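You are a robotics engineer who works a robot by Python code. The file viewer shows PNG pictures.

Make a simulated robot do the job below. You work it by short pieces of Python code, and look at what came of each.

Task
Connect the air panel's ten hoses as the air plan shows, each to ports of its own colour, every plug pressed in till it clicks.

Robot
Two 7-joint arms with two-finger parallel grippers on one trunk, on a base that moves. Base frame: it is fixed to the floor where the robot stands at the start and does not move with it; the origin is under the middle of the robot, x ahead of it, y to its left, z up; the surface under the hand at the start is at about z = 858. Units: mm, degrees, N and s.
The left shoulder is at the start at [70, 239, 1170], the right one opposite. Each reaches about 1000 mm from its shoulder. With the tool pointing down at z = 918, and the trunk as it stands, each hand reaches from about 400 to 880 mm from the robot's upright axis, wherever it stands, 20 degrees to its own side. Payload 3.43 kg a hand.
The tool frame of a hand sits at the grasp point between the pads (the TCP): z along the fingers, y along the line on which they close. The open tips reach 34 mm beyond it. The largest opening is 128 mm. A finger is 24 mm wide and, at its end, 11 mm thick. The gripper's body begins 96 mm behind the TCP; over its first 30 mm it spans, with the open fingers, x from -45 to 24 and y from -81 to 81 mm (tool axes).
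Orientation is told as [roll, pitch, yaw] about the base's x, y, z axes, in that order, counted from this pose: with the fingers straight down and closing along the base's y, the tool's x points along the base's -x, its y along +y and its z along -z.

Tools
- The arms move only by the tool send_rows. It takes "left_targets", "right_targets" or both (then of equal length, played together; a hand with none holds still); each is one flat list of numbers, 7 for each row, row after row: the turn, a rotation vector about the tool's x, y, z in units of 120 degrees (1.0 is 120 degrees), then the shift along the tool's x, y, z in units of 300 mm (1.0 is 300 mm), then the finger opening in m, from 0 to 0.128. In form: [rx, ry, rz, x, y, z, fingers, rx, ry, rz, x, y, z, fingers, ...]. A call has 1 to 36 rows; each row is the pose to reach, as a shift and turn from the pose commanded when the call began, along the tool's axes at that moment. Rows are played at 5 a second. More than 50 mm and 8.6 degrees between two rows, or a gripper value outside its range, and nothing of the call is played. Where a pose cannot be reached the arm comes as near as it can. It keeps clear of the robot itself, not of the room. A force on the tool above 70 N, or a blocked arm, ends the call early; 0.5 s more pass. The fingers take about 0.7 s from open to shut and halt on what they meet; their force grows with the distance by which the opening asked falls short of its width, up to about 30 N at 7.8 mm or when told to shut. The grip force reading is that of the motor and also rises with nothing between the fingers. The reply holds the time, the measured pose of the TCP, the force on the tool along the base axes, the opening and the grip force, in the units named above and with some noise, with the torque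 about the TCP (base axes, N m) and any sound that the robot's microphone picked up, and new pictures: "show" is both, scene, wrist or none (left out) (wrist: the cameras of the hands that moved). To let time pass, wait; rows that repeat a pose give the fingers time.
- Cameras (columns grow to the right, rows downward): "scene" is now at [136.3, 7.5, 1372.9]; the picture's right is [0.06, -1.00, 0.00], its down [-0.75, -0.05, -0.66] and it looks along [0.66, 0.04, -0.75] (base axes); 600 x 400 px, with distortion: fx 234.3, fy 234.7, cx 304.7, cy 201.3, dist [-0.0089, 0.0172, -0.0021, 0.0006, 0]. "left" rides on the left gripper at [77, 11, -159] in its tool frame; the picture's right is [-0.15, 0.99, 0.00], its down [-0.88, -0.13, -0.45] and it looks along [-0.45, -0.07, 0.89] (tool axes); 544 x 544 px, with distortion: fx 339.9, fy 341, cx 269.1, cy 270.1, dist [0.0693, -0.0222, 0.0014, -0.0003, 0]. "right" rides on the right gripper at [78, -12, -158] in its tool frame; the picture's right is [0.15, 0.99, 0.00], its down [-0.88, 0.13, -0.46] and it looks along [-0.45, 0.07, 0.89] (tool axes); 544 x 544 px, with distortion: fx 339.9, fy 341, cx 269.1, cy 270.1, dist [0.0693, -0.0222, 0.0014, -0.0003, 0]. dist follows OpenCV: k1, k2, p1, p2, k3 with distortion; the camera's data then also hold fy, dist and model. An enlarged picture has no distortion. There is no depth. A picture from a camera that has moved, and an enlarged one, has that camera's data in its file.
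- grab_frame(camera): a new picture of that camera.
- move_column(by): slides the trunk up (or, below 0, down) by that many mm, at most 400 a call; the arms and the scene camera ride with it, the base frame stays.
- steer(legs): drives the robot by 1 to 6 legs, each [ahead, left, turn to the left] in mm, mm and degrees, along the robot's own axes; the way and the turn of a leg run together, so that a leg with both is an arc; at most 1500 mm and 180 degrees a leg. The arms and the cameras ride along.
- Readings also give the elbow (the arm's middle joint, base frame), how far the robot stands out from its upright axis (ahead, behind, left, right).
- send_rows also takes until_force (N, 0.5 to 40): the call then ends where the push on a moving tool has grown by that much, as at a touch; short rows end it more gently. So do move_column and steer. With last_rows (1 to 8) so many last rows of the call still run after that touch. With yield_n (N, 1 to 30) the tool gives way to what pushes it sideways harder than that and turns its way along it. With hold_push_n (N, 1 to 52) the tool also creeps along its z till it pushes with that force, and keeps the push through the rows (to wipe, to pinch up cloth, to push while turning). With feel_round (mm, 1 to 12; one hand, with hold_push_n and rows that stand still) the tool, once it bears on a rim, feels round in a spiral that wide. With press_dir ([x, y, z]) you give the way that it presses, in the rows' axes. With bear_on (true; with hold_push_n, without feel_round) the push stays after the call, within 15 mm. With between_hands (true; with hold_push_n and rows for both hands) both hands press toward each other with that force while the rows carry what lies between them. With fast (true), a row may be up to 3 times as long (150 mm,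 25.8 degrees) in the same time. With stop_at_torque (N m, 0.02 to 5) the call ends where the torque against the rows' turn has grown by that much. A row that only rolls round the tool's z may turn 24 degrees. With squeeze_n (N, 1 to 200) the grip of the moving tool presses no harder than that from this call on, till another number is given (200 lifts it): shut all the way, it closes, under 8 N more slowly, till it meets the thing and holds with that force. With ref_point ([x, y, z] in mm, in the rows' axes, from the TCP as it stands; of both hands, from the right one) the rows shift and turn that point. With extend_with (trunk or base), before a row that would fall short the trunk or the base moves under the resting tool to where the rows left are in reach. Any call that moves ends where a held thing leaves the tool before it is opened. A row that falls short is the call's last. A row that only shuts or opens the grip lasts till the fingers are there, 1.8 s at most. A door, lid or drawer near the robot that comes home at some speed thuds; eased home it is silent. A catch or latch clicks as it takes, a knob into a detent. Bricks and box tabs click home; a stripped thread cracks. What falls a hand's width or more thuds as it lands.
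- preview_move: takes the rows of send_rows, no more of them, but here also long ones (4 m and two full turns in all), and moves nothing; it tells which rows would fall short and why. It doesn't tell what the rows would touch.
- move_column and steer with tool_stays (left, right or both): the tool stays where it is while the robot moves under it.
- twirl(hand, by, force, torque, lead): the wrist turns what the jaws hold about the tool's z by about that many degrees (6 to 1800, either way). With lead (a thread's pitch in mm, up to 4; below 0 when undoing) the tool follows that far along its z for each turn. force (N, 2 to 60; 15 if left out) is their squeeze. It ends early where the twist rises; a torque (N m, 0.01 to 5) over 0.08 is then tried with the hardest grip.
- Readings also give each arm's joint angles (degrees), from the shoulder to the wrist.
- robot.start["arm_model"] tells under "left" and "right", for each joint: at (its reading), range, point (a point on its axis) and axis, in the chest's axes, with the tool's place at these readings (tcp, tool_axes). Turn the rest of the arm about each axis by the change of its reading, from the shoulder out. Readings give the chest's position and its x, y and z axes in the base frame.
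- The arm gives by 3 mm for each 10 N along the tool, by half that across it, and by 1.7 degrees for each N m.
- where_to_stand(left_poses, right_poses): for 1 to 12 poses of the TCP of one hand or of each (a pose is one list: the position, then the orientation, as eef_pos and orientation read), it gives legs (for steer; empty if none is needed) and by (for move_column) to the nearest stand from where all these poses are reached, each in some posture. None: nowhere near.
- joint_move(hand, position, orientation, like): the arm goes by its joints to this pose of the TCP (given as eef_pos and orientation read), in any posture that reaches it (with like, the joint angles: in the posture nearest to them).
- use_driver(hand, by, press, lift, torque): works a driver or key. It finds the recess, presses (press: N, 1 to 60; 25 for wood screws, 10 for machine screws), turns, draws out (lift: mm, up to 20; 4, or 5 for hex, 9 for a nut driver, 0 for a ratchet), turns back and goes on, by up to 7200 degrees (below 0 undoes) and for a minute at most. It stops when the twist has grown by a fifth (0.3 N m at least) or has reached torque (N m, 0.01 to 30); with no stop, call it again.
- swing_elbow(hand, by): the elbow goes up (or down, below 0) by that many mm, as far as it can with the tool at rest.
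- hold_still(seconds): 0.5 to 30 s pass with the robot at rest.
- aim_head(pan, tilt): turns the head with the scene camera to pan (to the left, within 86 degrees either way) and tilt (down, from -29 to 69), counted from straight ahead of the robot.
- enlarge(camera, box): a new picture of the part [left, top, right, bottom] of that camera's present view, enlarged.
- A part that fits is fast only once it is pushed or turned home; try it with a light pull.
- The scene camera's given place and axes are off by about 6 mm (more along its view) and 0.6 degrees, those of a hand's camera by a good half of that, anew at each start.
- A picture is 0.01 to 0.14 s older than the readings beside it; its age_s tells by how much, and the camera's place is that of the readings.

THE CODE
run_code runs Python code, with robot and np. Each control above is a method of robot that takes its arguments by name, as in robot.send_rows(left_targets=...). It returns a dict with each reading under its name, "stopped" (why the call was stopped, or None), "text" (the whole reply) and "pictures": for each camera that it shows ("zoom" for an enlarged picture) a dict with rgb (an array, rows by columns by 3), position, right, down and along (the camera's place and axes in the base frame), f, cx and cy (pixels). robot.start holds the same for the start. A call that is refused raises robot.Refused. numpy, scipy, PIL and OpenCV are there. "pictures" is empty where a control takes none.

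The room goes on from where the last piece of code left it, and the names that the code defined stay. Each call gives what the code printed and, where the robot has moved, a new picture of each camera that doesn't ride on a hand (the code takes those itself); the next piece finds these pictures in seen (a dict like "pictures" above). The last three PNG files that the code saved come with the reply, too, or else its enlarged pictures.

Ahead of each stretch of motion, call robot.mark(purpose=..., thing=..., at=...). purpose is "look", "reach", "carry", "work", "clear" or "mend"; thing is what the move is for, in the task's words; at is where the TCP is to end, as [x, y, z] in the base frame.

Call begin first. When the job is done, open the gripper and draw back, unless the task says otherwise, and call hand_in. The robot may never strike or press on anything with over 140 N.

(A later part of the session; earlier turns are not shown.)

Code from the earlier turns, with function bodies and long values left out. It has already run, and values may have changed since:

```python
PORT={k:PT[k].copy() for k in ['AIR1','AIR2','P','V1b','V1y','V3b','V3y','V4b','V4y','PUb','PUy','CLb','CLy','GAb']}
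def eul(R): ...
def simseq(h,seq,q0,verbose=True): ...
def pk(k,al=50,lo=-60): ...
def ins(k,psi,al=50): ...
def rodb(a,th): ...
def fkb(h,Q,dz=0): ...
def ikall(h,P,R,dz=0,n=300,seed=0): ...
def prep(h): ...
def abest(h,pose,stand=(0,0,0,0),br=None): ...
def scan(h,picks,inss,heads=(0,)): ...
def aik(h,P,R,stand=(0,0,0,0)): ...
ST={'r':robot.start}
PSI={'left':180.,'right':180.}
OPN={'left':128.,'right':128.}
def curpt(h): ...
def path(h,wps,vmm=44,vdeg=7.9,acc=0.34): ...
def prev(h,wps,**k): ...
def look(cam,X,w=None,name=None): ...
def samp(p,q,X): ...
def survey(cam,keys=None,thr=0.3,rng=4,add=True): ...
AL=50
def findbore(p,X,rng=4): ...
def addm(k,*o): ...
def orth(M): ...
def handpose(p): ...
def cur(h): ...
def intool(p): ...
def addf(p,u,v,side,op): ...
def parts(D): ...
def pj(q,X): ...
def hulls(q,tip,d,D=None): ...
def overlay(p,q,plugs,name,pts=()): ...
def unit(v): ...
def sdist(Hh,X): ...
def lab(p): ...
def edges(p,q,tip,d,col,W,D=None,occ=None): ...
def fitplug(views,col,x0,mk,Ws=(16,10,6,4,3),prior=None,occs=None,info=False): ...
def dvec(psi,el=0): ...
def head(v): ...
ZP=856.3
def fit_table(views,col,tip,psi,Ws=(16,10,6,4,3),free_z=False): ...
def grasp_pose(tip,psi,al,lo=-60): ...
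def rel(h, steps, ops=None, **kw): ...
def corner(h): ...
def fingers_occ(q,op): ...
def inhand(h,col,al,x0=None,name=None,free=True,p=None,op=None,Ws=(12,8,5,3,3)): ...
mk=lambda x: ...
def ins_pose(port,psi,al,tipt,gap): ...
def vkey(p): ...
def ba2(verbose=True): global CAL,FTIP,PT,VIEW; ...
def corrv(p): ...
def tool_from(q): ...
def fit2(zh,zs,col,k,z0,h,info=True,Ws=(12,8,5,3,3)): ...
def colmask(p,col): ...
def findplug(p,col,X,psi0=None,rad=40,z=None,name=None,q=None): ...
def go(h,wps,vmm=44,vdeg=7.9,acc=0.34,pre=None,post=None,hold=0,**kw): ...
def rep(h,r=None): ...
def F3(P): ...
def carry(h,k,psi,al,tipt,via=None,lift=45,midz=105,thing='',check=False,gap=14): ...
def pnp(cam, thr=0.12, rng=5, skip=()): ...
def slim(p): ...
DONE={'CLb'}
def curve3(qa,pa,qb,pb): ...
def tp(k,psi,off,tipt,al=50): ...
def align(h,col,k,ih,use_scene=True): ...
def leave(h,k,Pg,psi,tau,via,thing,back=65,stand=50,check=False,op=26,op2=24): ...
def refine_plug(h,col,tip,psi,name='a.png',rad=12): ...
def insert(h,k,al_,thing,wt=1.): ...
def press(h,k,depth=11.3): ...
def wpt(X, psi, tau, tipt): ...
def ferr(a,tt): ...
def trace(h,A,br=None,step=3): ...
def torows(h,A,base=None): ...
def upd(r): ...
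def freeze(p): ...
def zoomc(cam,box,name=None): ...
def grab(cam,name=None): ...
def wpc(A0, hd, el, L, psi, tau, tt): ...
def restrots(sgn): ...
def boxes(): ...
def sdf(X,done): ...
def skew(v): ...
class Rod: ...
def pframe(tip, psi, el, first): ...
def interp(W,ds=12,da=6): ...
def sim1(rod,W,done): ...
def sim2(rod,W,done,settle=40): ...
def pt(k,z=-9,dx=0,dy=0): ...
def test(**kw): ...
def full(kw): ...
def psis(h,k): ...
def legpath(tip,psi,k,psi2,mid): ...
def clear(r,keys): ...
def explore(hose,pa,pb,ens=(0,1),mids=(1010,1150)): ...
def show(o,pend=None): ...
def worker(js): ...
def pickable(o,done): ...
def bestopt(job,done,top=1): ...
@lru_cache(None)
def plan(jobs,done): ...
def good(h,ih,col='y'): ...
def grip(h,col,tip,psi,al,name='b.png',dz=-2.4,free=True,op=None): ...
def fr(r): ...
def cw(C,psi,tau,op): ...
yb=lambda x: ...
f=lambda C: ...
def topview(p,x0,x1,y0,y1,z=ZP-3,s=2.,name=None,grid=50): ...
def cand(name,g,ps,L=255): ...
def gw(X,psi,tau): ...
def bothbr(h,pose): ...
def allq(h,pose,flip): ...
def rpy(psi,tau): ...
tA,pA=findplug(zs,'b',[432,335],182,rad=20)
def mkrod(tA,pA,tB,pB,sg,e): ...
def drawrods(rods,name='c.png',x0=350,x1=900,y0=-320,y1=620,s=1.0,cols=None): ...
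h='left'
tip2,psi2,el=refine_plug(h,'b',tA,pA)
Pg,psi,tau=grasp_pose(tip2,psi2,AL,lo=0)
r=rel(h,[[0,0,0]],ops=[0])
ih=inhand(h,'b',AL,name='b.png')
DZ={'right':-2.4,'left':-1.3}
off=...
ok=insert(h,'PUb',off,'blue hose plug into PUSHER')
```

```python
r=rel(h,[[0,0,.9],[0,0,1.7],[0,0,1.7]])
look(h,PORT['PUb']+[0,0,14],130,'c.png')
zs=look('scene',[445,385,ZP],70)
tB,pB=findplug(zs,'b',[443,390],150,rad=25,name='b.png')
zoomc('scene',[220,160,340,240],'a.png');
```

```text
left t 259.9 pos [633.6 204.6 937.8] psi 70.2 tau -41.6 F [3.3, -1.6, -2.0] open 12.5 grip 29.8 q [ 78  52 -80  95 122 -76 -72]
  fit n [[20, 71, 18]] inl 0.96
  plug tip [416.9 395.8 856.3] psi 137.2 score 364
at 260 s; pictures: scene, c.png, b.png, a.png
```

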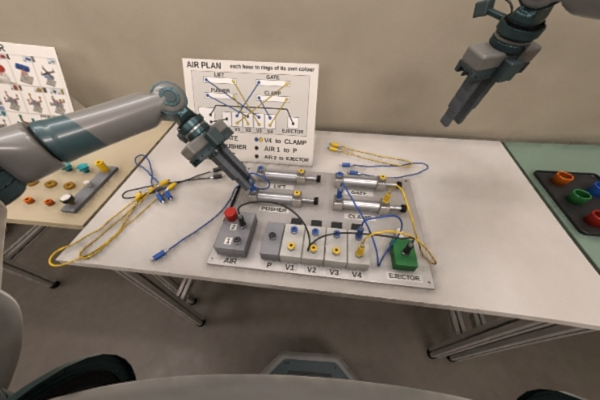

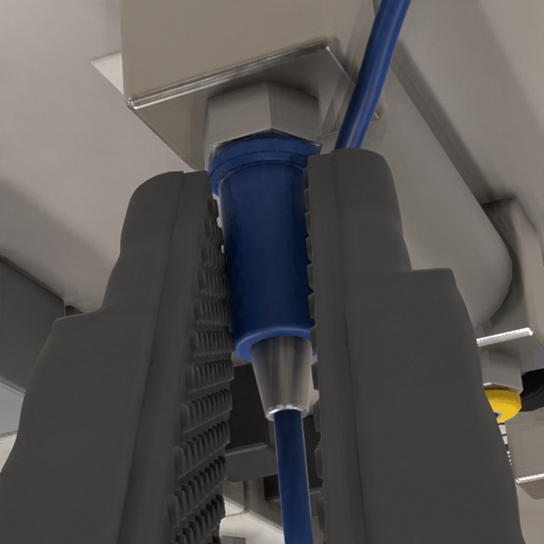

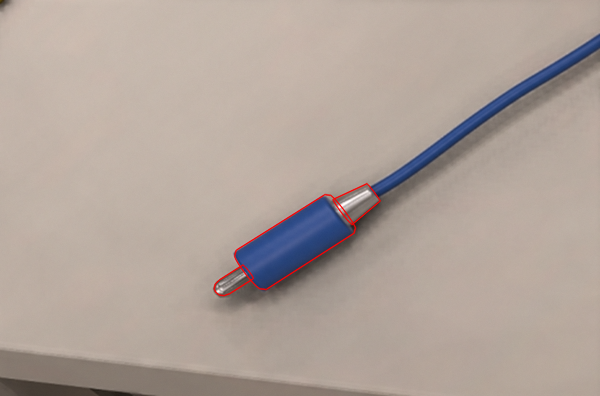

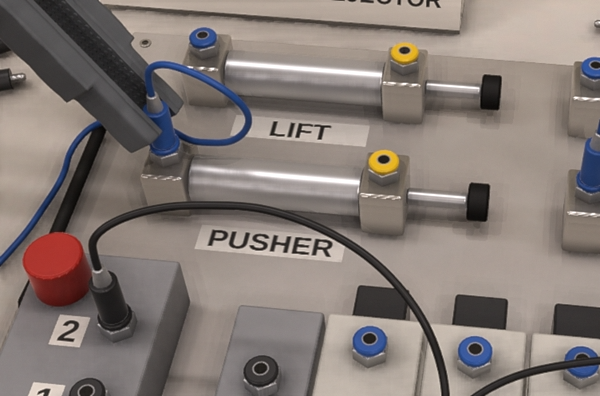

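```python
import copy
def anchored(k,psi,sg,e,t0,p0,tB,pB,tF,pF,W=None):
    r=mkrod(t0,p0,tB,pB,sg,e); sim1(r,W or legpath(t0,p0,k,psi,1020)+[pt(k)+[psi,-90]],DONE|{k})
    ft=r.x[-1]+9*r.R[-1][:,0]; fp=head(r.R[-1][:,0]); fp=(fp-pF+180)%360+pF-180
    sim2(r,[[ft[0],ft[1],ZP,fp,0],[*tF,pF,0]],DONE|{k},settle=20); del r.roll
    r.step(r.x0,r.R0,done=DONE|{k},it=10); return r
base=[anchored('PUb',70,-1,e,tA,pA,np.array([423.5,400.3,ZP]),166,tB,pB) for e in (0,1,2)]
def evalleg(base,W,k,pend=None):
    outs=[];cl=[];own=[]
    for r0 in base:
        r=copy.deepcopy(r0); sim2(r,W,DONE,settle=20)
        V=r.X[:-12]-PORT[k]; m=(V[:,2]>-14)&(V[:,2]<30); own.append(np.hypot(V[m,0],V[m,1]).min() if m.any() else 99)
        sim2(r,[W[-1],pt(k)+[W[-1][3],-90]],DONE,settle=20); outs.append(r.X.copy()); cl.append(clear(r,[a for a in PORT if a not in DONE|{k}]))
    c=sorted((round(min(x[a] for x in cl)),a) for a in cl[0])[:4]
    print('own %.0f'%min(own),c,'top',[round(o[:,2].max()) for o in outs],'hp',[np.round(o[33]).astype(int).tolist() for o in outs]); return outs
O={}
for ps in (10,50,90):
    for mid in (1010,1150):
        print(ps,mid,end=' '); O[ps,mid]=evalleg(base,legpath(tB,pB,'V2b',ps,mid),'V2b')
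drawrods([b.X for b in base],'a.png'); drawrods(O[50,1010]+O[90,1010],'b.png'); drawrods(O[50,1150]+O[90,1150],'c.png')
```

```text
10 1010 own 99 [(11, 'V1y'), (24, 'AIR1'), (29, 'V1b'), (33, 'P')] top [977, 982, 973] hp [[400, 201, 920], [693, -25, 901], [681, -16, 867]]
10 1150 own 143 [(30, 'LIy'), (35, 'GAb'), (39, 'PUy'), (46, 'V2y')] top [975, 981, 973] hp [[696, -20, 889], [693, -26, 900], [681, -15, 866]]
50 1010 own 80 [(1, 'PUy'), (15, 'V1y'), (24, 'V2y'), (34, 'P')] top [979, 987, 998] hp [[492, 94, 847], [578, 27, 852], [595, -1, 874]]
50 1150 own 135 [(34, 'LIy'), (40, 'GAb'), (40, 'PUy'), (46, 'V2y')] top [980, 980, 973] hp [[680, -14, 880], [696, -20, 899], [678, -11, 862]]
90 1010 own 79 [(10, 'PUy'), (46, 'V2y'), (48, 'V1b'), (52, 'V3b')] top [986, 985, 999] hp [[557, 67, 855], [571, 53, 852], [604, 73, 881]]
90 1150 own 128 [(31, 'LIy'), (40, 'PUy'), (46, 'V2y'), (50, 'V1b')] top [973, 977, 974] hp [[674, 0, 860], [693, -12, 888], [675, -7, 861]]
at 260 s; pictures: a.png, b.png, c.png
```

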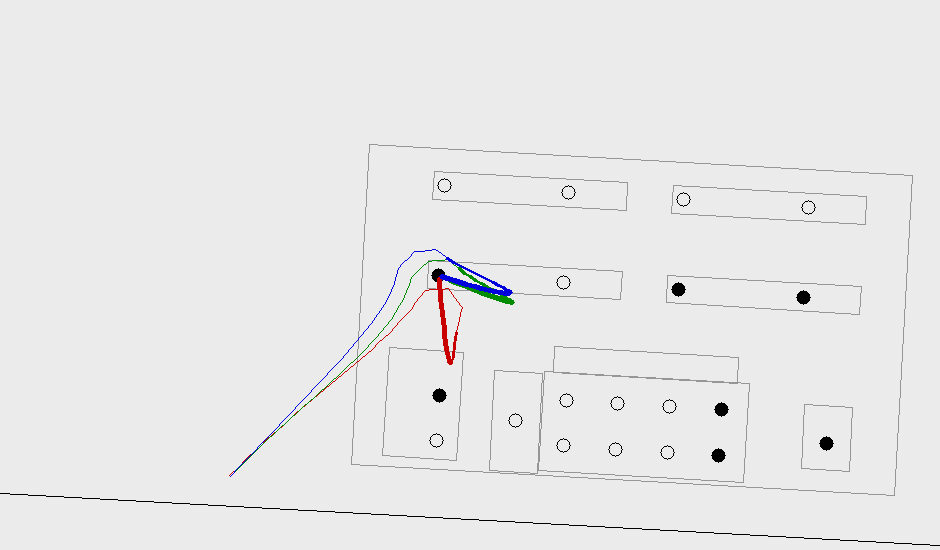

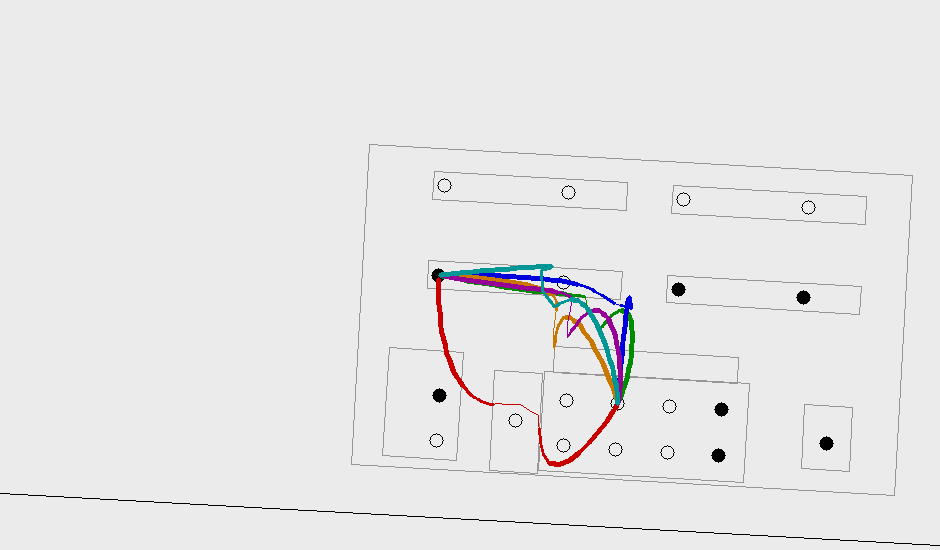

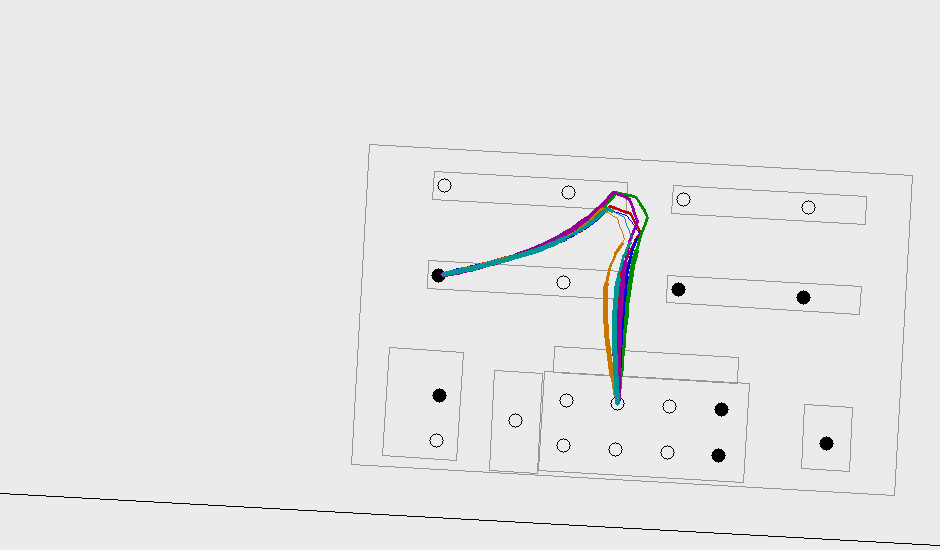

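```python
Pg,psi,tau=grasp_pose(tB,pB,AL,lo=0)
wp=leave(h,'PUb',Pg,psi,tau,[(np.array([570,310,1010.]),105,5)],'blue hose second plug',stand=45)
tip2,psi2,el=refine_plug(h,'b',tB,pB)
zoomc('scene',[100,130,330,283],'b.png');
```

```text
18 rows: every row is in reach
left t 265.4 pos [448.3 365.7 927.6] psi 137.2 tau 50.3 F [0.0, 0.3, -0.3] open 24.8 grip 0.1 q [ 104   44 -124  118  110 -108   27]
   err [-0.4 -0.8  1.3]
  fit n [[22, 73, 15]] inl 0.95
  plug tip [416.3 396.6 856.3] psi 138.0 score 364
  refined [416.2 396.7 138. ] z 856.1 free fit z 853.6 el 0.3
at 265 s; pictures: scene, a.png, b.png
```

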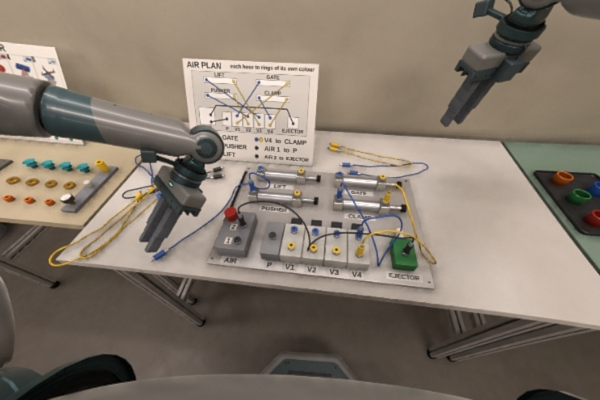

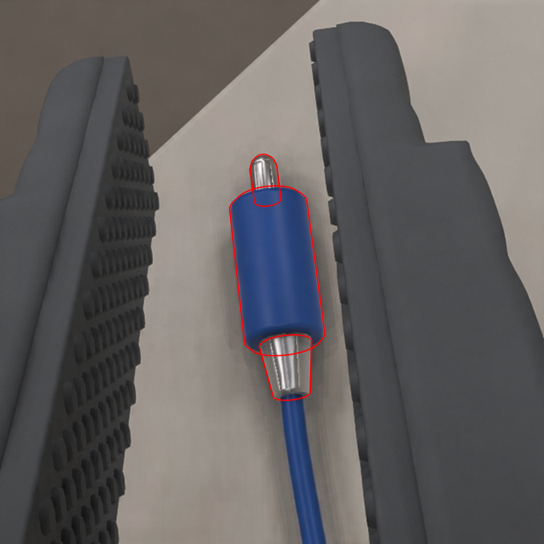

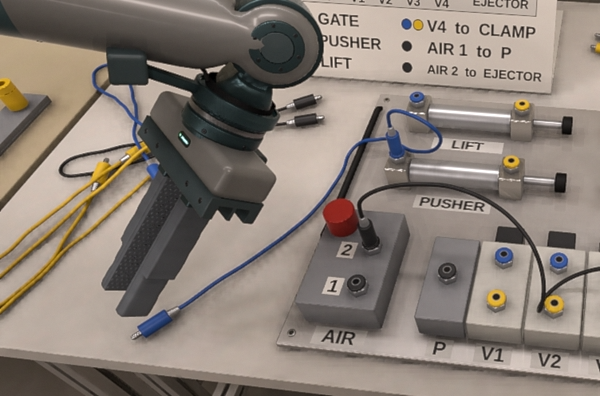

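```python
ih=grip(h,'b',tip2,psi2,AL,name='b.png',dz=DZ[h]); print(good(h,ih,'b'))
def legW(tip,psi,k,psi2,mids):
    W=legpath(tip,psi,k,psi2,1000); return W[:2]+[list(m) for m in mids]+W[3:]
W=legW(tip2,psi2,'V2b',30,[[485,210,1160,85,-45]])
o=evalleg(base,W,'V2b'); drawrods(o,'c.png')
```

```text
left t 267.6 pos [448.2 368.7 882.9] psi 137.9 tau 49.9 F [0.9, -0.3, -0.7] open 12.5 grip 30.1 q [ 100   43 -126  115  106 -105   26]
   err [-0.6  1.4  3.1]
  fit n [[20, 10, 7]] inl 0.80
  in hand: along -0.75 side 0.13 up -1.12 yaw 0.41 pitch 0.26 tip [ 7.33  0.13 49.44]
False
own 141 [(35, 'LIy'), (37, 'GAb'), (40, 'PUy'), (46, 'V2y')] top [980, 981, 973] hp [[682, -18, 883], [696, -24, 902], [680, -13, 863]]
at 268 s; pictures: scene, b.png, c.png
```

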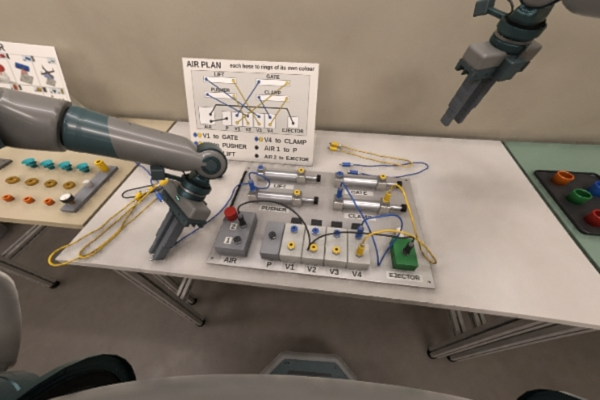

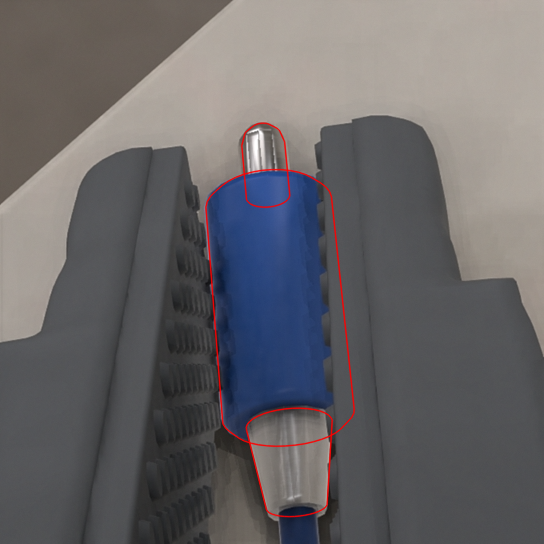

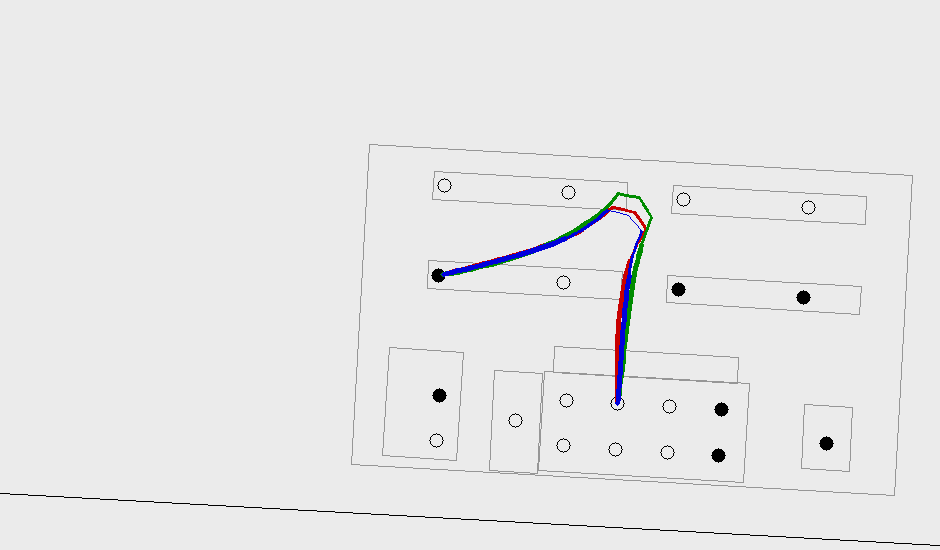

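```python
robot.mark(purpose='mend',thing='blue hose second plug',at=F3(cur(h)[0]-[0,0,2.5]))
r=rel(h,[[0,0,0],[0,0,-1.5]-0.5*dvec(psi2),[0,0,-3]-1*dvec(psi2),[0,0,-3]-1*dvec(psi2),[0,0,-3]-1*dvec(psi2)],ops=[17,17,17,17,0])
ih=inhand(h,'b',AL,name='b.png'); print(good(h,ih,'b'),corner(h))
```

```text
left t 269.6 pos [447.4 367.7 881.2] psi 137.7 tau 50.0 F [-0.2, 2.3, 8.3] open 12.5 grip 30.2 q [  99   43 -126  115  106 -105   26]
  fit n [[18, 9, 7]] inl 1.00
  in hand: along -0.34 side -0.36 up 0.96 yaw -0.62 pitch 1.00 tip [ 9.19 -0.36 48.42]
True [433.8 380.1 850.2]
at 270 s; pictures: scene, b.png
```

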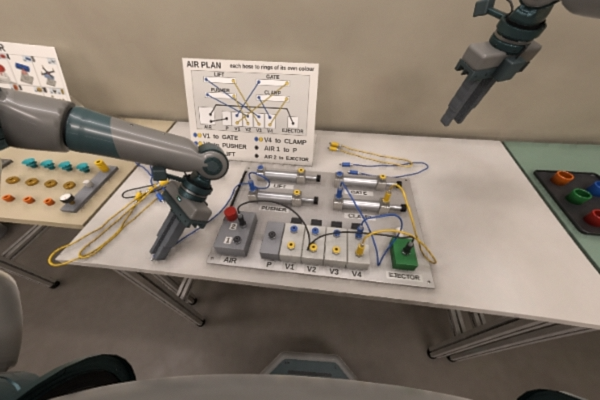

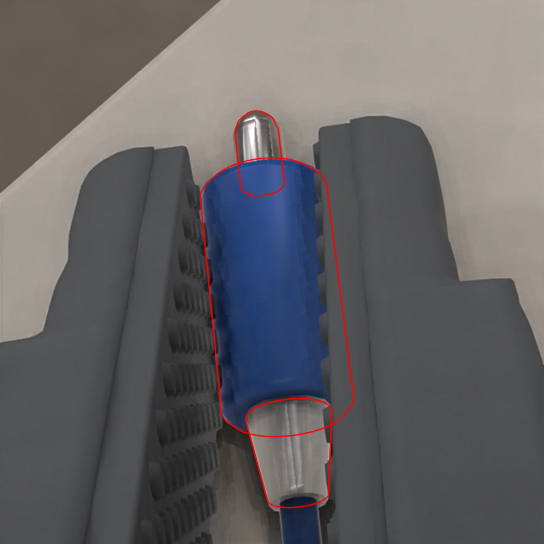

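```python
def grip(h,col,tip,psi,al,name='b.png',dz=None,free=True,op=None,f=3.5):
    Pg,psi,tau=grasp_pose(tip,psi,al,lo=PSI[h]-180)
    if h=='right': go(h,[(Pg+[0,0,-2.4 if dz is None else dz]-0.6*dvec(psi),psi,tau,op or OPN[h])],vmm=18,post=0)
    else:
        r=go(h,[(Pg+[0,0,-4.5 if dz is None else dz]-0.6*dvec(psi),psi,tau,op or OPN[h])],vmm=18,until_force=f)
        c=corner(h)
        if c[2]>852.5 and dz is None: print('STOPPED HIGH',c); look(h,tip-22*dvec(psi),130,name); return None
        rel(h,[[0,0,0]],ops=[0])
    return inhand(h,col,al,name=name,free=free)
wp=carry(h,'V2b',30,AL,ih[0],via=[wpt([485,210,1160],85,5,ih[0])],thing='blue hose plug to V2')
if not ST['r']['stopped']: off=align(h,'b','V2b',ih)
zoomc('scene',[200,150,400,283],'c.png');
```

```text
22 rows: every row is in reach
left t 275.3 pos [523.2  14.9 959.4] psi 30.2 tau -40.0 F [0.0, 0.7, 0.1] open 12.7 grip 29.7 q [ 86  27 -88 101 125 -81 -79]
   err [5.4 1.1 1.6]
  pnp left 5 ['P', 'V1b', 'V1y', 'V3b', 'V2b'] [-0.61  0.62  0.62 -0.01 -0.01 -0.04] worst 0.6
  pnp scene 10  [ 0.09  0.02  0.12 -0.01 -0.    0.01] worst 0.5
  fit n [[20, 9, 6], [2, 46, 4]] inl 0.92
  offset: model [ 5.45  1.61 16.47] [0.71 0.82]  fit [ 4.83  1.33 16.08] [1.15 1.37] along view -0.78
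at 275 s; pictures: scene, a.png, b.png, c.png
```

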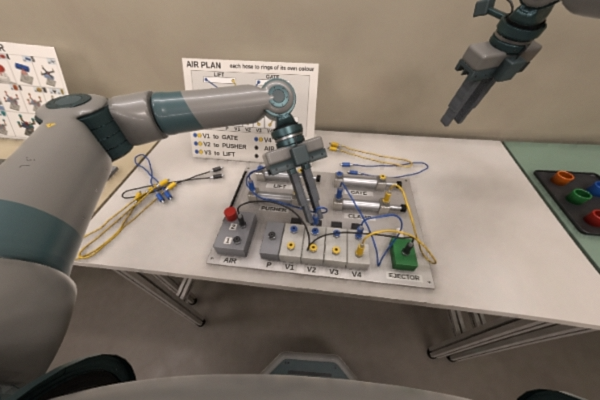

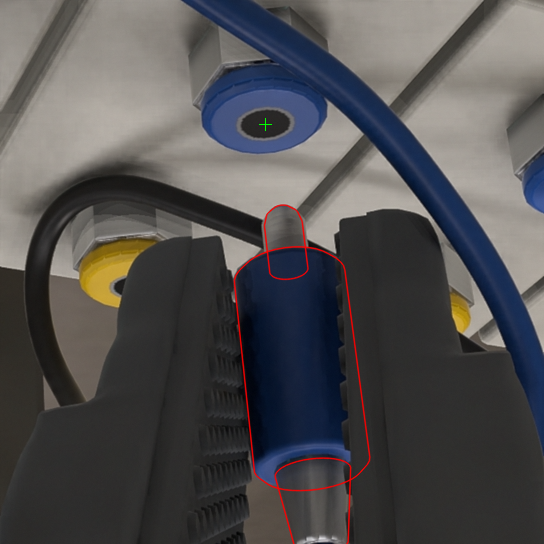

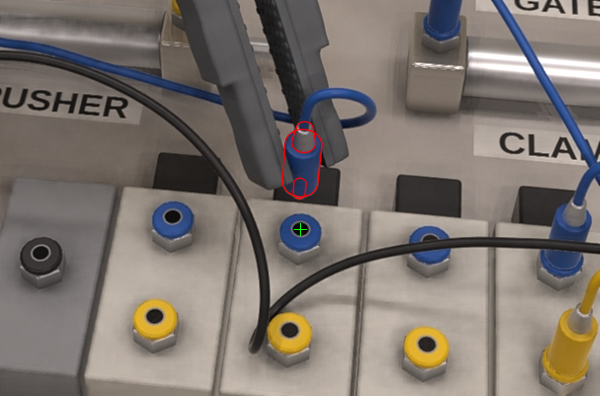

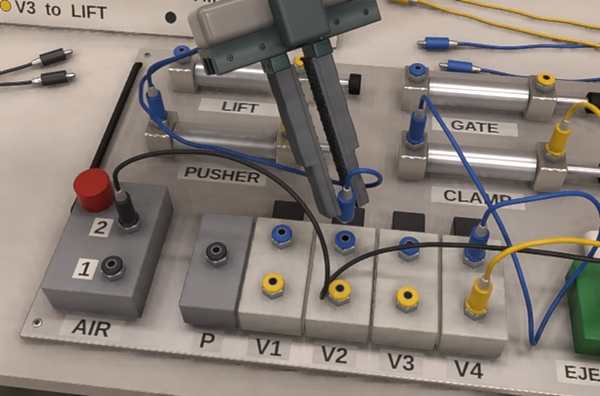

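```python
def press(h,k,depth=11.3):
    dh=dvec(curpt(h)[1])
    r=rel(h,[np.array([0,0,-z])-dh*min(z*.05,.4) for z in np.arange(1.6,depth,1.6)],until_force=20)
    if 'snap' not in r['text'] and 'click' not in r['text']: print('NO CLICK'); look(h,PORT[k]+[0,0,14],130,'c.png'); return False
    Fz=r[h+'_force'][2]; up=0.5*(Fz+5)/2.8+4.9+(1.4 if h=='left' else 0)
    r=rel(h,[np.array([0,0,up*s])+dh*.4*s for s in (.4,.8,1,1)])
    DONE.add(k); look(h,PORT[k]+[0,0,14],130,'c.png'); return True
ok=insert(h,'V2b',off,'blue hose plug into V2'); print(ok,DONE)
zoomc('scene',[200,150,400,283],'a.png');
```

```text
left t 277.6 pos [517.4  14.9 937.5] psi 30.3 tau -41.7 F [0.3, -1.4, -0.9] open 12.6 grip 30.3 q [ 83  28 -89 101 124 -80 -81]
   ["stopped in row 8 (left hand): the force on the tool changed by as much as was asked; the commanded pose now lies on the row's line, as far along as the tool got"]
NOT IN
False {'AIR2', 'EJ', 'PUb', 'CLy', 'V4y', 'CLb', 'V4b'}
at 278 s; pictures: scene, c.png, a.png
```

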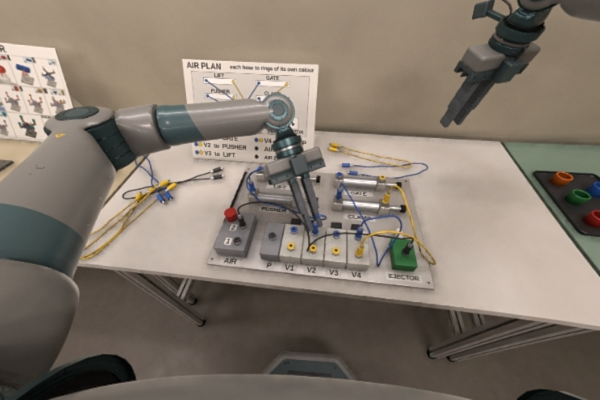

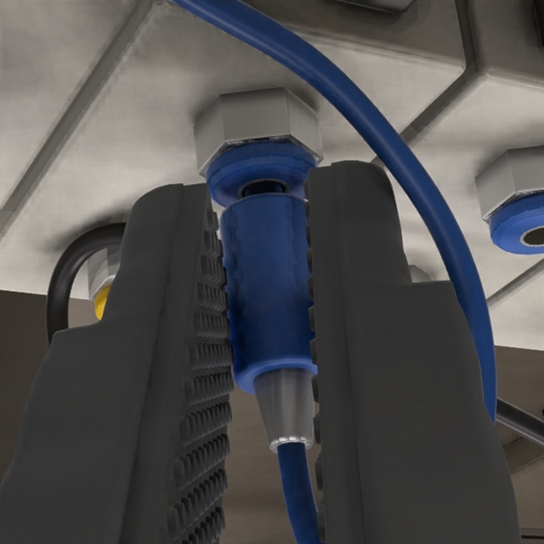

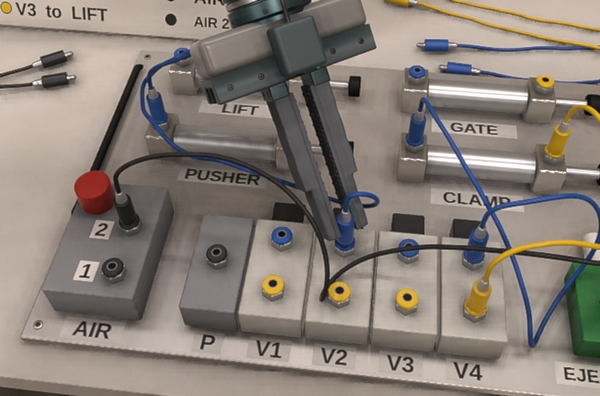

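```python
ok=press(h,'V2b'); print(ok,DONE)
z=zoomc('scene',[30,130,260,283]); im=topview(z,350,900,180,680,s=1.6,name='a.png')
```

```text
left t 279.3 pos [518.9  14.5 933.6] psi 30.3 tau -42.0 F [2.3, 4.7, 13.2] open 12.6 grip 29.7 q [ 82  28 -89 100 124 -80 -82]
   ['heard: snap']
left t 280.5 pos [518.3  14.5 935.1] psi 30.1 tau -41.2 F [0.3, 2.5, -9.1] open 12.6 grip 29.8 q [ 83  28 -89 101 123 -80 -81]
True {'AIR2', 'EJ', 'PUb', 'CLy', 'V4y', 'CLb', 'V4b', 'V2b'}
at 280 s; pictures: scene, c.png, a.png
```

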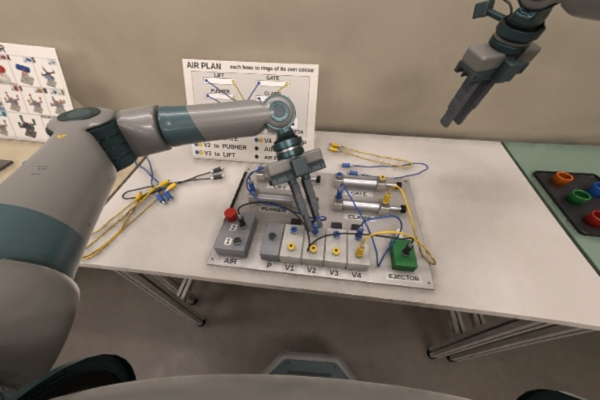

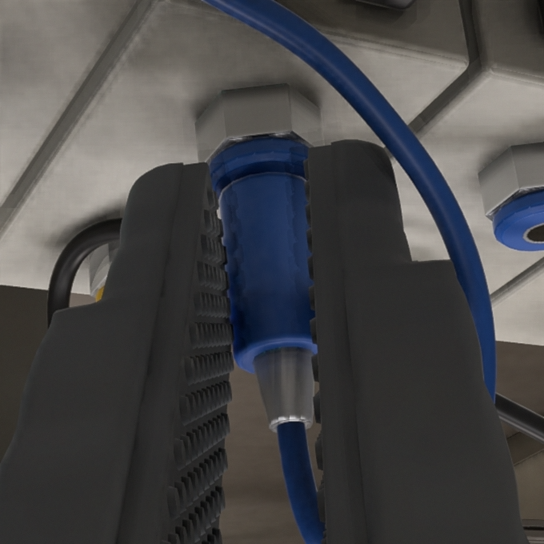

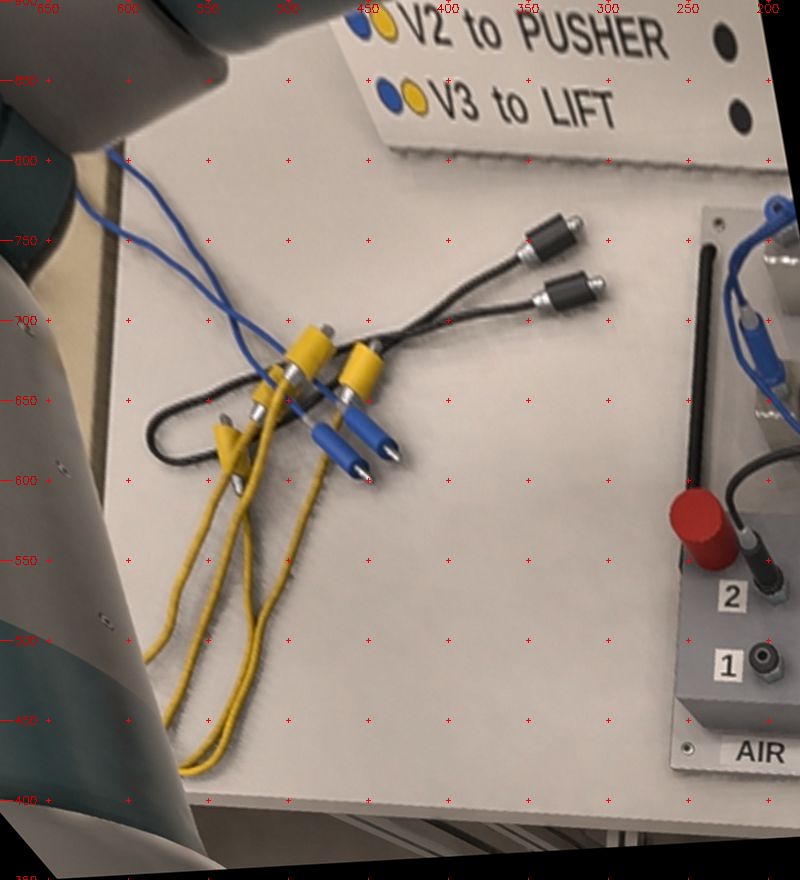

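```python
look('scene',PORT['V2b']+[0,0,10],40,'a.png')
r=rel(h,[[0,0,-2.5],[0,0,-5],[0,0,-7.5],[0,0,-7.5]])
look('scene',PORT['V2b']+[0,0,10],40,'b.png'); look(h,PORT['V2b']+[0,0,14],130,'c.png')
def press(h,k,depth=11.3):
    dh=dvec(curpt(h)[1])
    r=rel(h,[np.array([0,0,-z])-dh*min(z*.05,.4) for z in np.arange(1.6,depth,1.6)],until_force=20)
    if 'snap' not in r['text'] and 'click' not in r['text']: print('NO CLICK'); look(h,PORT[k]+[0,0,14],130,'c.png'); return False
    Fz=r[h+'_force'][2]; up=(Fz+2)/2.3 if h=='left' else 0.5*(Fz+5)/2.8+4.4
    if r['stopped']: up=min(up,(Fz+2)/3)
    r=rel(h,[np.array([0,0,up*s])+dh*.4*s for s in (.4,.8,1,1)]); Fz=r[h+'_force'][2]
    if Fz>-1.5: u=(Fz+3)/2.4; r=rel(h,[[0,0,u*.5],[0,0,u],[0,0,u]])
    DONE.add(k); look(h,PORT[k]+[0,0,14],130,'c.png'); return True
```

```text
left t 281.3 pos [518.7  14.6 934.9] psi 30.1 tau -41.7 F [0.6, 5.5, 7.2] open 12.6 grip 29.7 q [ 82  28 -88 100 124 -80 -81]
at 281 s; pictures: scene, a.png, b.png, c.png
```

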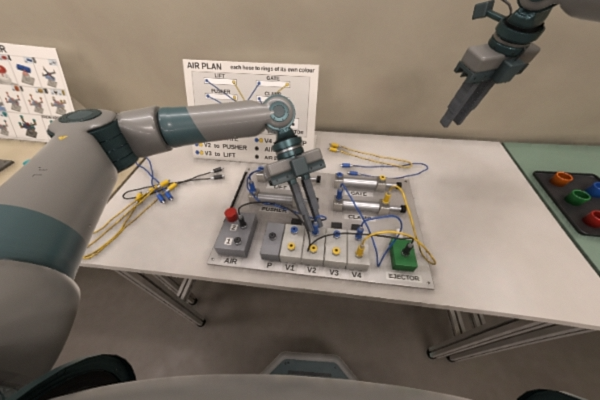

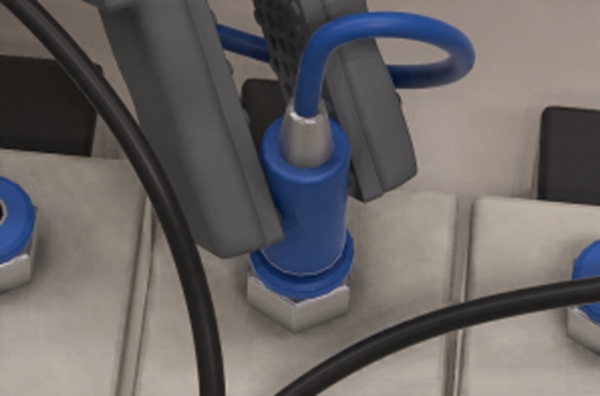

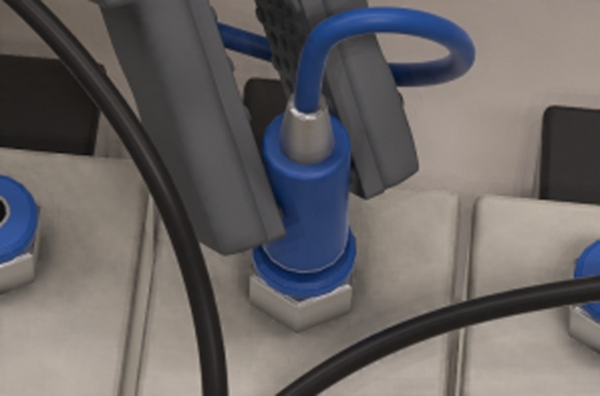

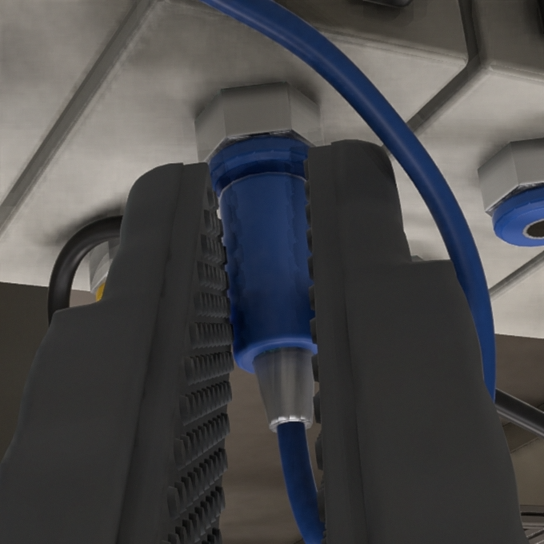

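```python
z1=look('scene',[645,485,858],56,'a.png')
im=topview(z1,560,740,400,600,z=858,s=4,name='b.png')
z2=look('scene',[500,545,853],90,'c.png')
```

```text
at 281 s; pictures: a.png, b.png, c.png
```

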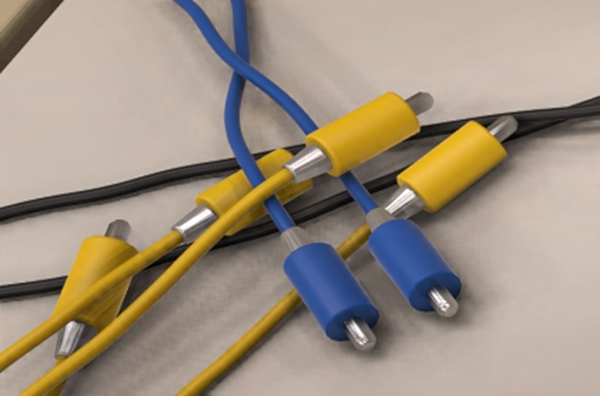

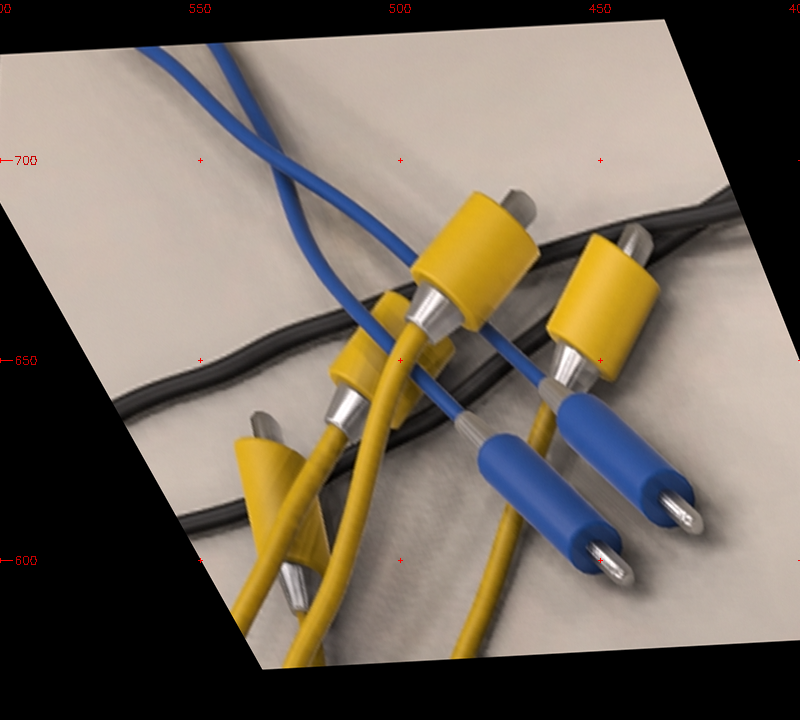

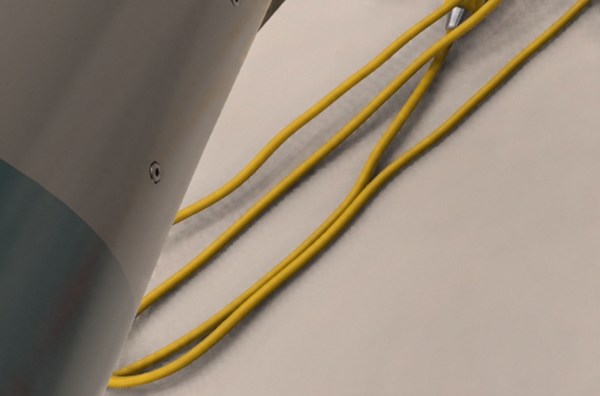

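```python
tB1,pB1=findplug(z1,'b',[624,446],222,rad=10,z=858,name='a.png'); tB2,pB2=findplug(z1,'b',[612,466],222,rad=10,z=858,name='b.png')
t1=np.r_[tB1[:2],ZP]; t2=np.r_[tB2[:2],ZP]
OUT={}
for p1 in (70,140,210):
    base=[]
    for e in (0,1,2):
        r=mkrod(t1,pB1,t2,pB2,-1,e); sim1(r,legpath(t1,pB1,'LIb',p1,1020)+[pt('LIb')+[p1,-90]],DONE|{'LIb'}); base.append(r)
    fr=[(np.round(r.x[-1]+9*r.R[-1][:,0]),round(head(r.R[-1][:,0])%360)) for r in base]; print(p1,fr)
    OUT[p1]=(base,fr)
drawrods([b.X for p1 in OUT for b in OUT[p1][0][:2]],'c.png')
```

```text
fit n [[11, 70, 5]] inl 0.77
  plug tip [610.  427.6 858. ] psi 227.1 score 351
  fit n [[11, 61, 1]] inl 0.88
  plug tip [599.6 447.7 858. ] psi 225.9 score 333
70 [(array([605., 434., 852.]), 116), (array([630., 385., 852.]), 116), (array([591., 453., 854.]), 121)]
140 [(array([591., 442., 852.]), 143), (array([645., 365., 851.]), 132), (array([580., 454., 854.]), 134)]
210 [(array([579., 443., 852.]), 136), (array([595., 404., 852.]), 144), (array([565., 452., 854.]), 140)]
at 281 s; pictures: a.png, b.png, c.png
```

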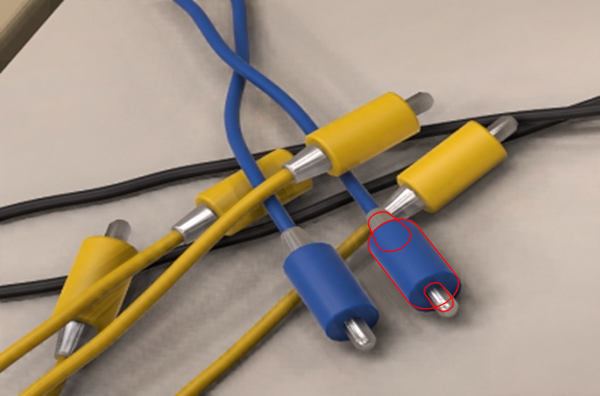

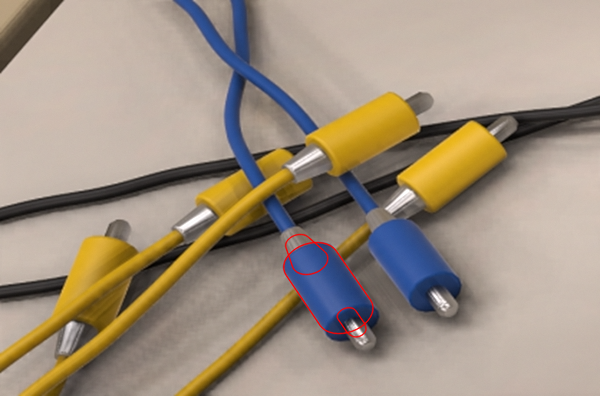

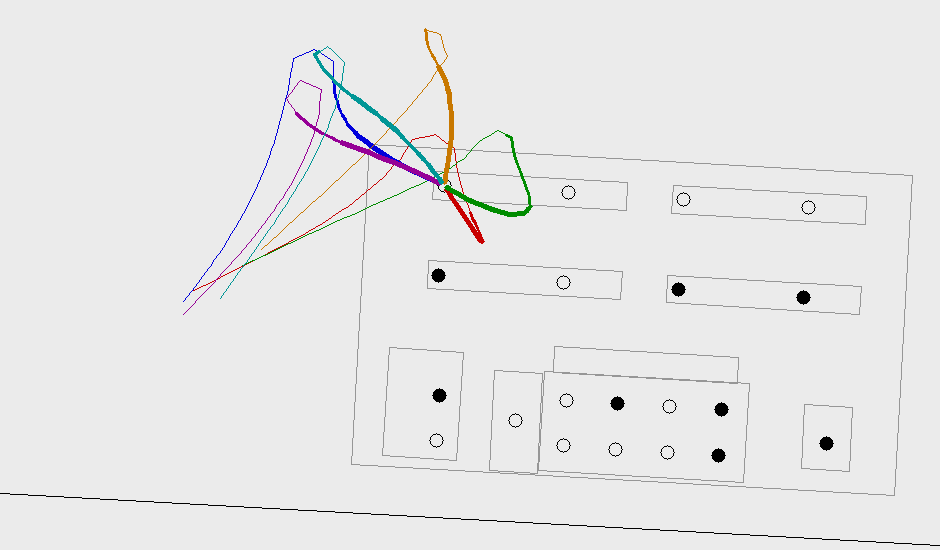

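```python
DONE.add('LIb'); O={}
for p1 in OUT:
    base=OUT[p1][0]; ft=np.mean([f[0] for f in OUT[p1][1]],0); fp=np.mean([f[1] for f in OUT[p1][1]]); ft[2]=ZP
    for mid in (1040,1150):
        print(p1,mid,end=' '); O[p1,mid]=evalleg(base,legpath(ft,fp,'V3b',10,mid),'V3b')
DONE.discard('LIb')
drawrods(O[70,1040]+O[70,1150],'a.png'); drawrods(O[140,1040]+O[140,1150],'b.png'); drawrods(O[210,1040]+O[210,1150],'c.png')
```

```text
70 1040 own 99 [(8, 'GAb'), (8, 'LIy'), (46, 'V3y'), (69, 'V2y')] top [973, 980, 971] hp [[695, -36, 881], [709, -50, 924], [694, -34, 876]]
70 1150 own 99 [(7, 'GAb'), (8, 'LIy'), (46, 'V3y'), (69, 'V2y')] top [973, 980, 971] hp [[695, -36, 881], [709, -50, 923], [694, -34, 876]]
140 1040 own 99 [(5, 'GAb'), (6, 'LIy'), (18, 'V1b'), (25, 'PUy')] top [974, 991, 976] hp [[588, 85, 862], [716, -60, 989], [509, 144, 884]]
140 1150 own 99 [(1, 'LIy'), (3, 'GAb'), (25, 'PUy'), (46, 'V3y')] top [974, 992, 975] hp [[588, 85, 862], [716, -61, 989], [717, -59, 928]]
210 1040 own 99 [(15, 'V1b'), (25, 'LIy'), (34, 'P'), (46, 'V3y')] top [1035, 1057, 972] hp [[710, -49, 1035], [698, -44, 1053], [513, 143, 870]]
210 1150 own 99 [(3, 'GAb'), (6, 'LIy'), (21, 'V1b'), (34, 'P')] top [978, 1044, 975] hp [[512, 138, 883], [704, -49, 1039], [721, -62, 943]]
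at 281 s; pictures: a.png, b.png, c.png
```

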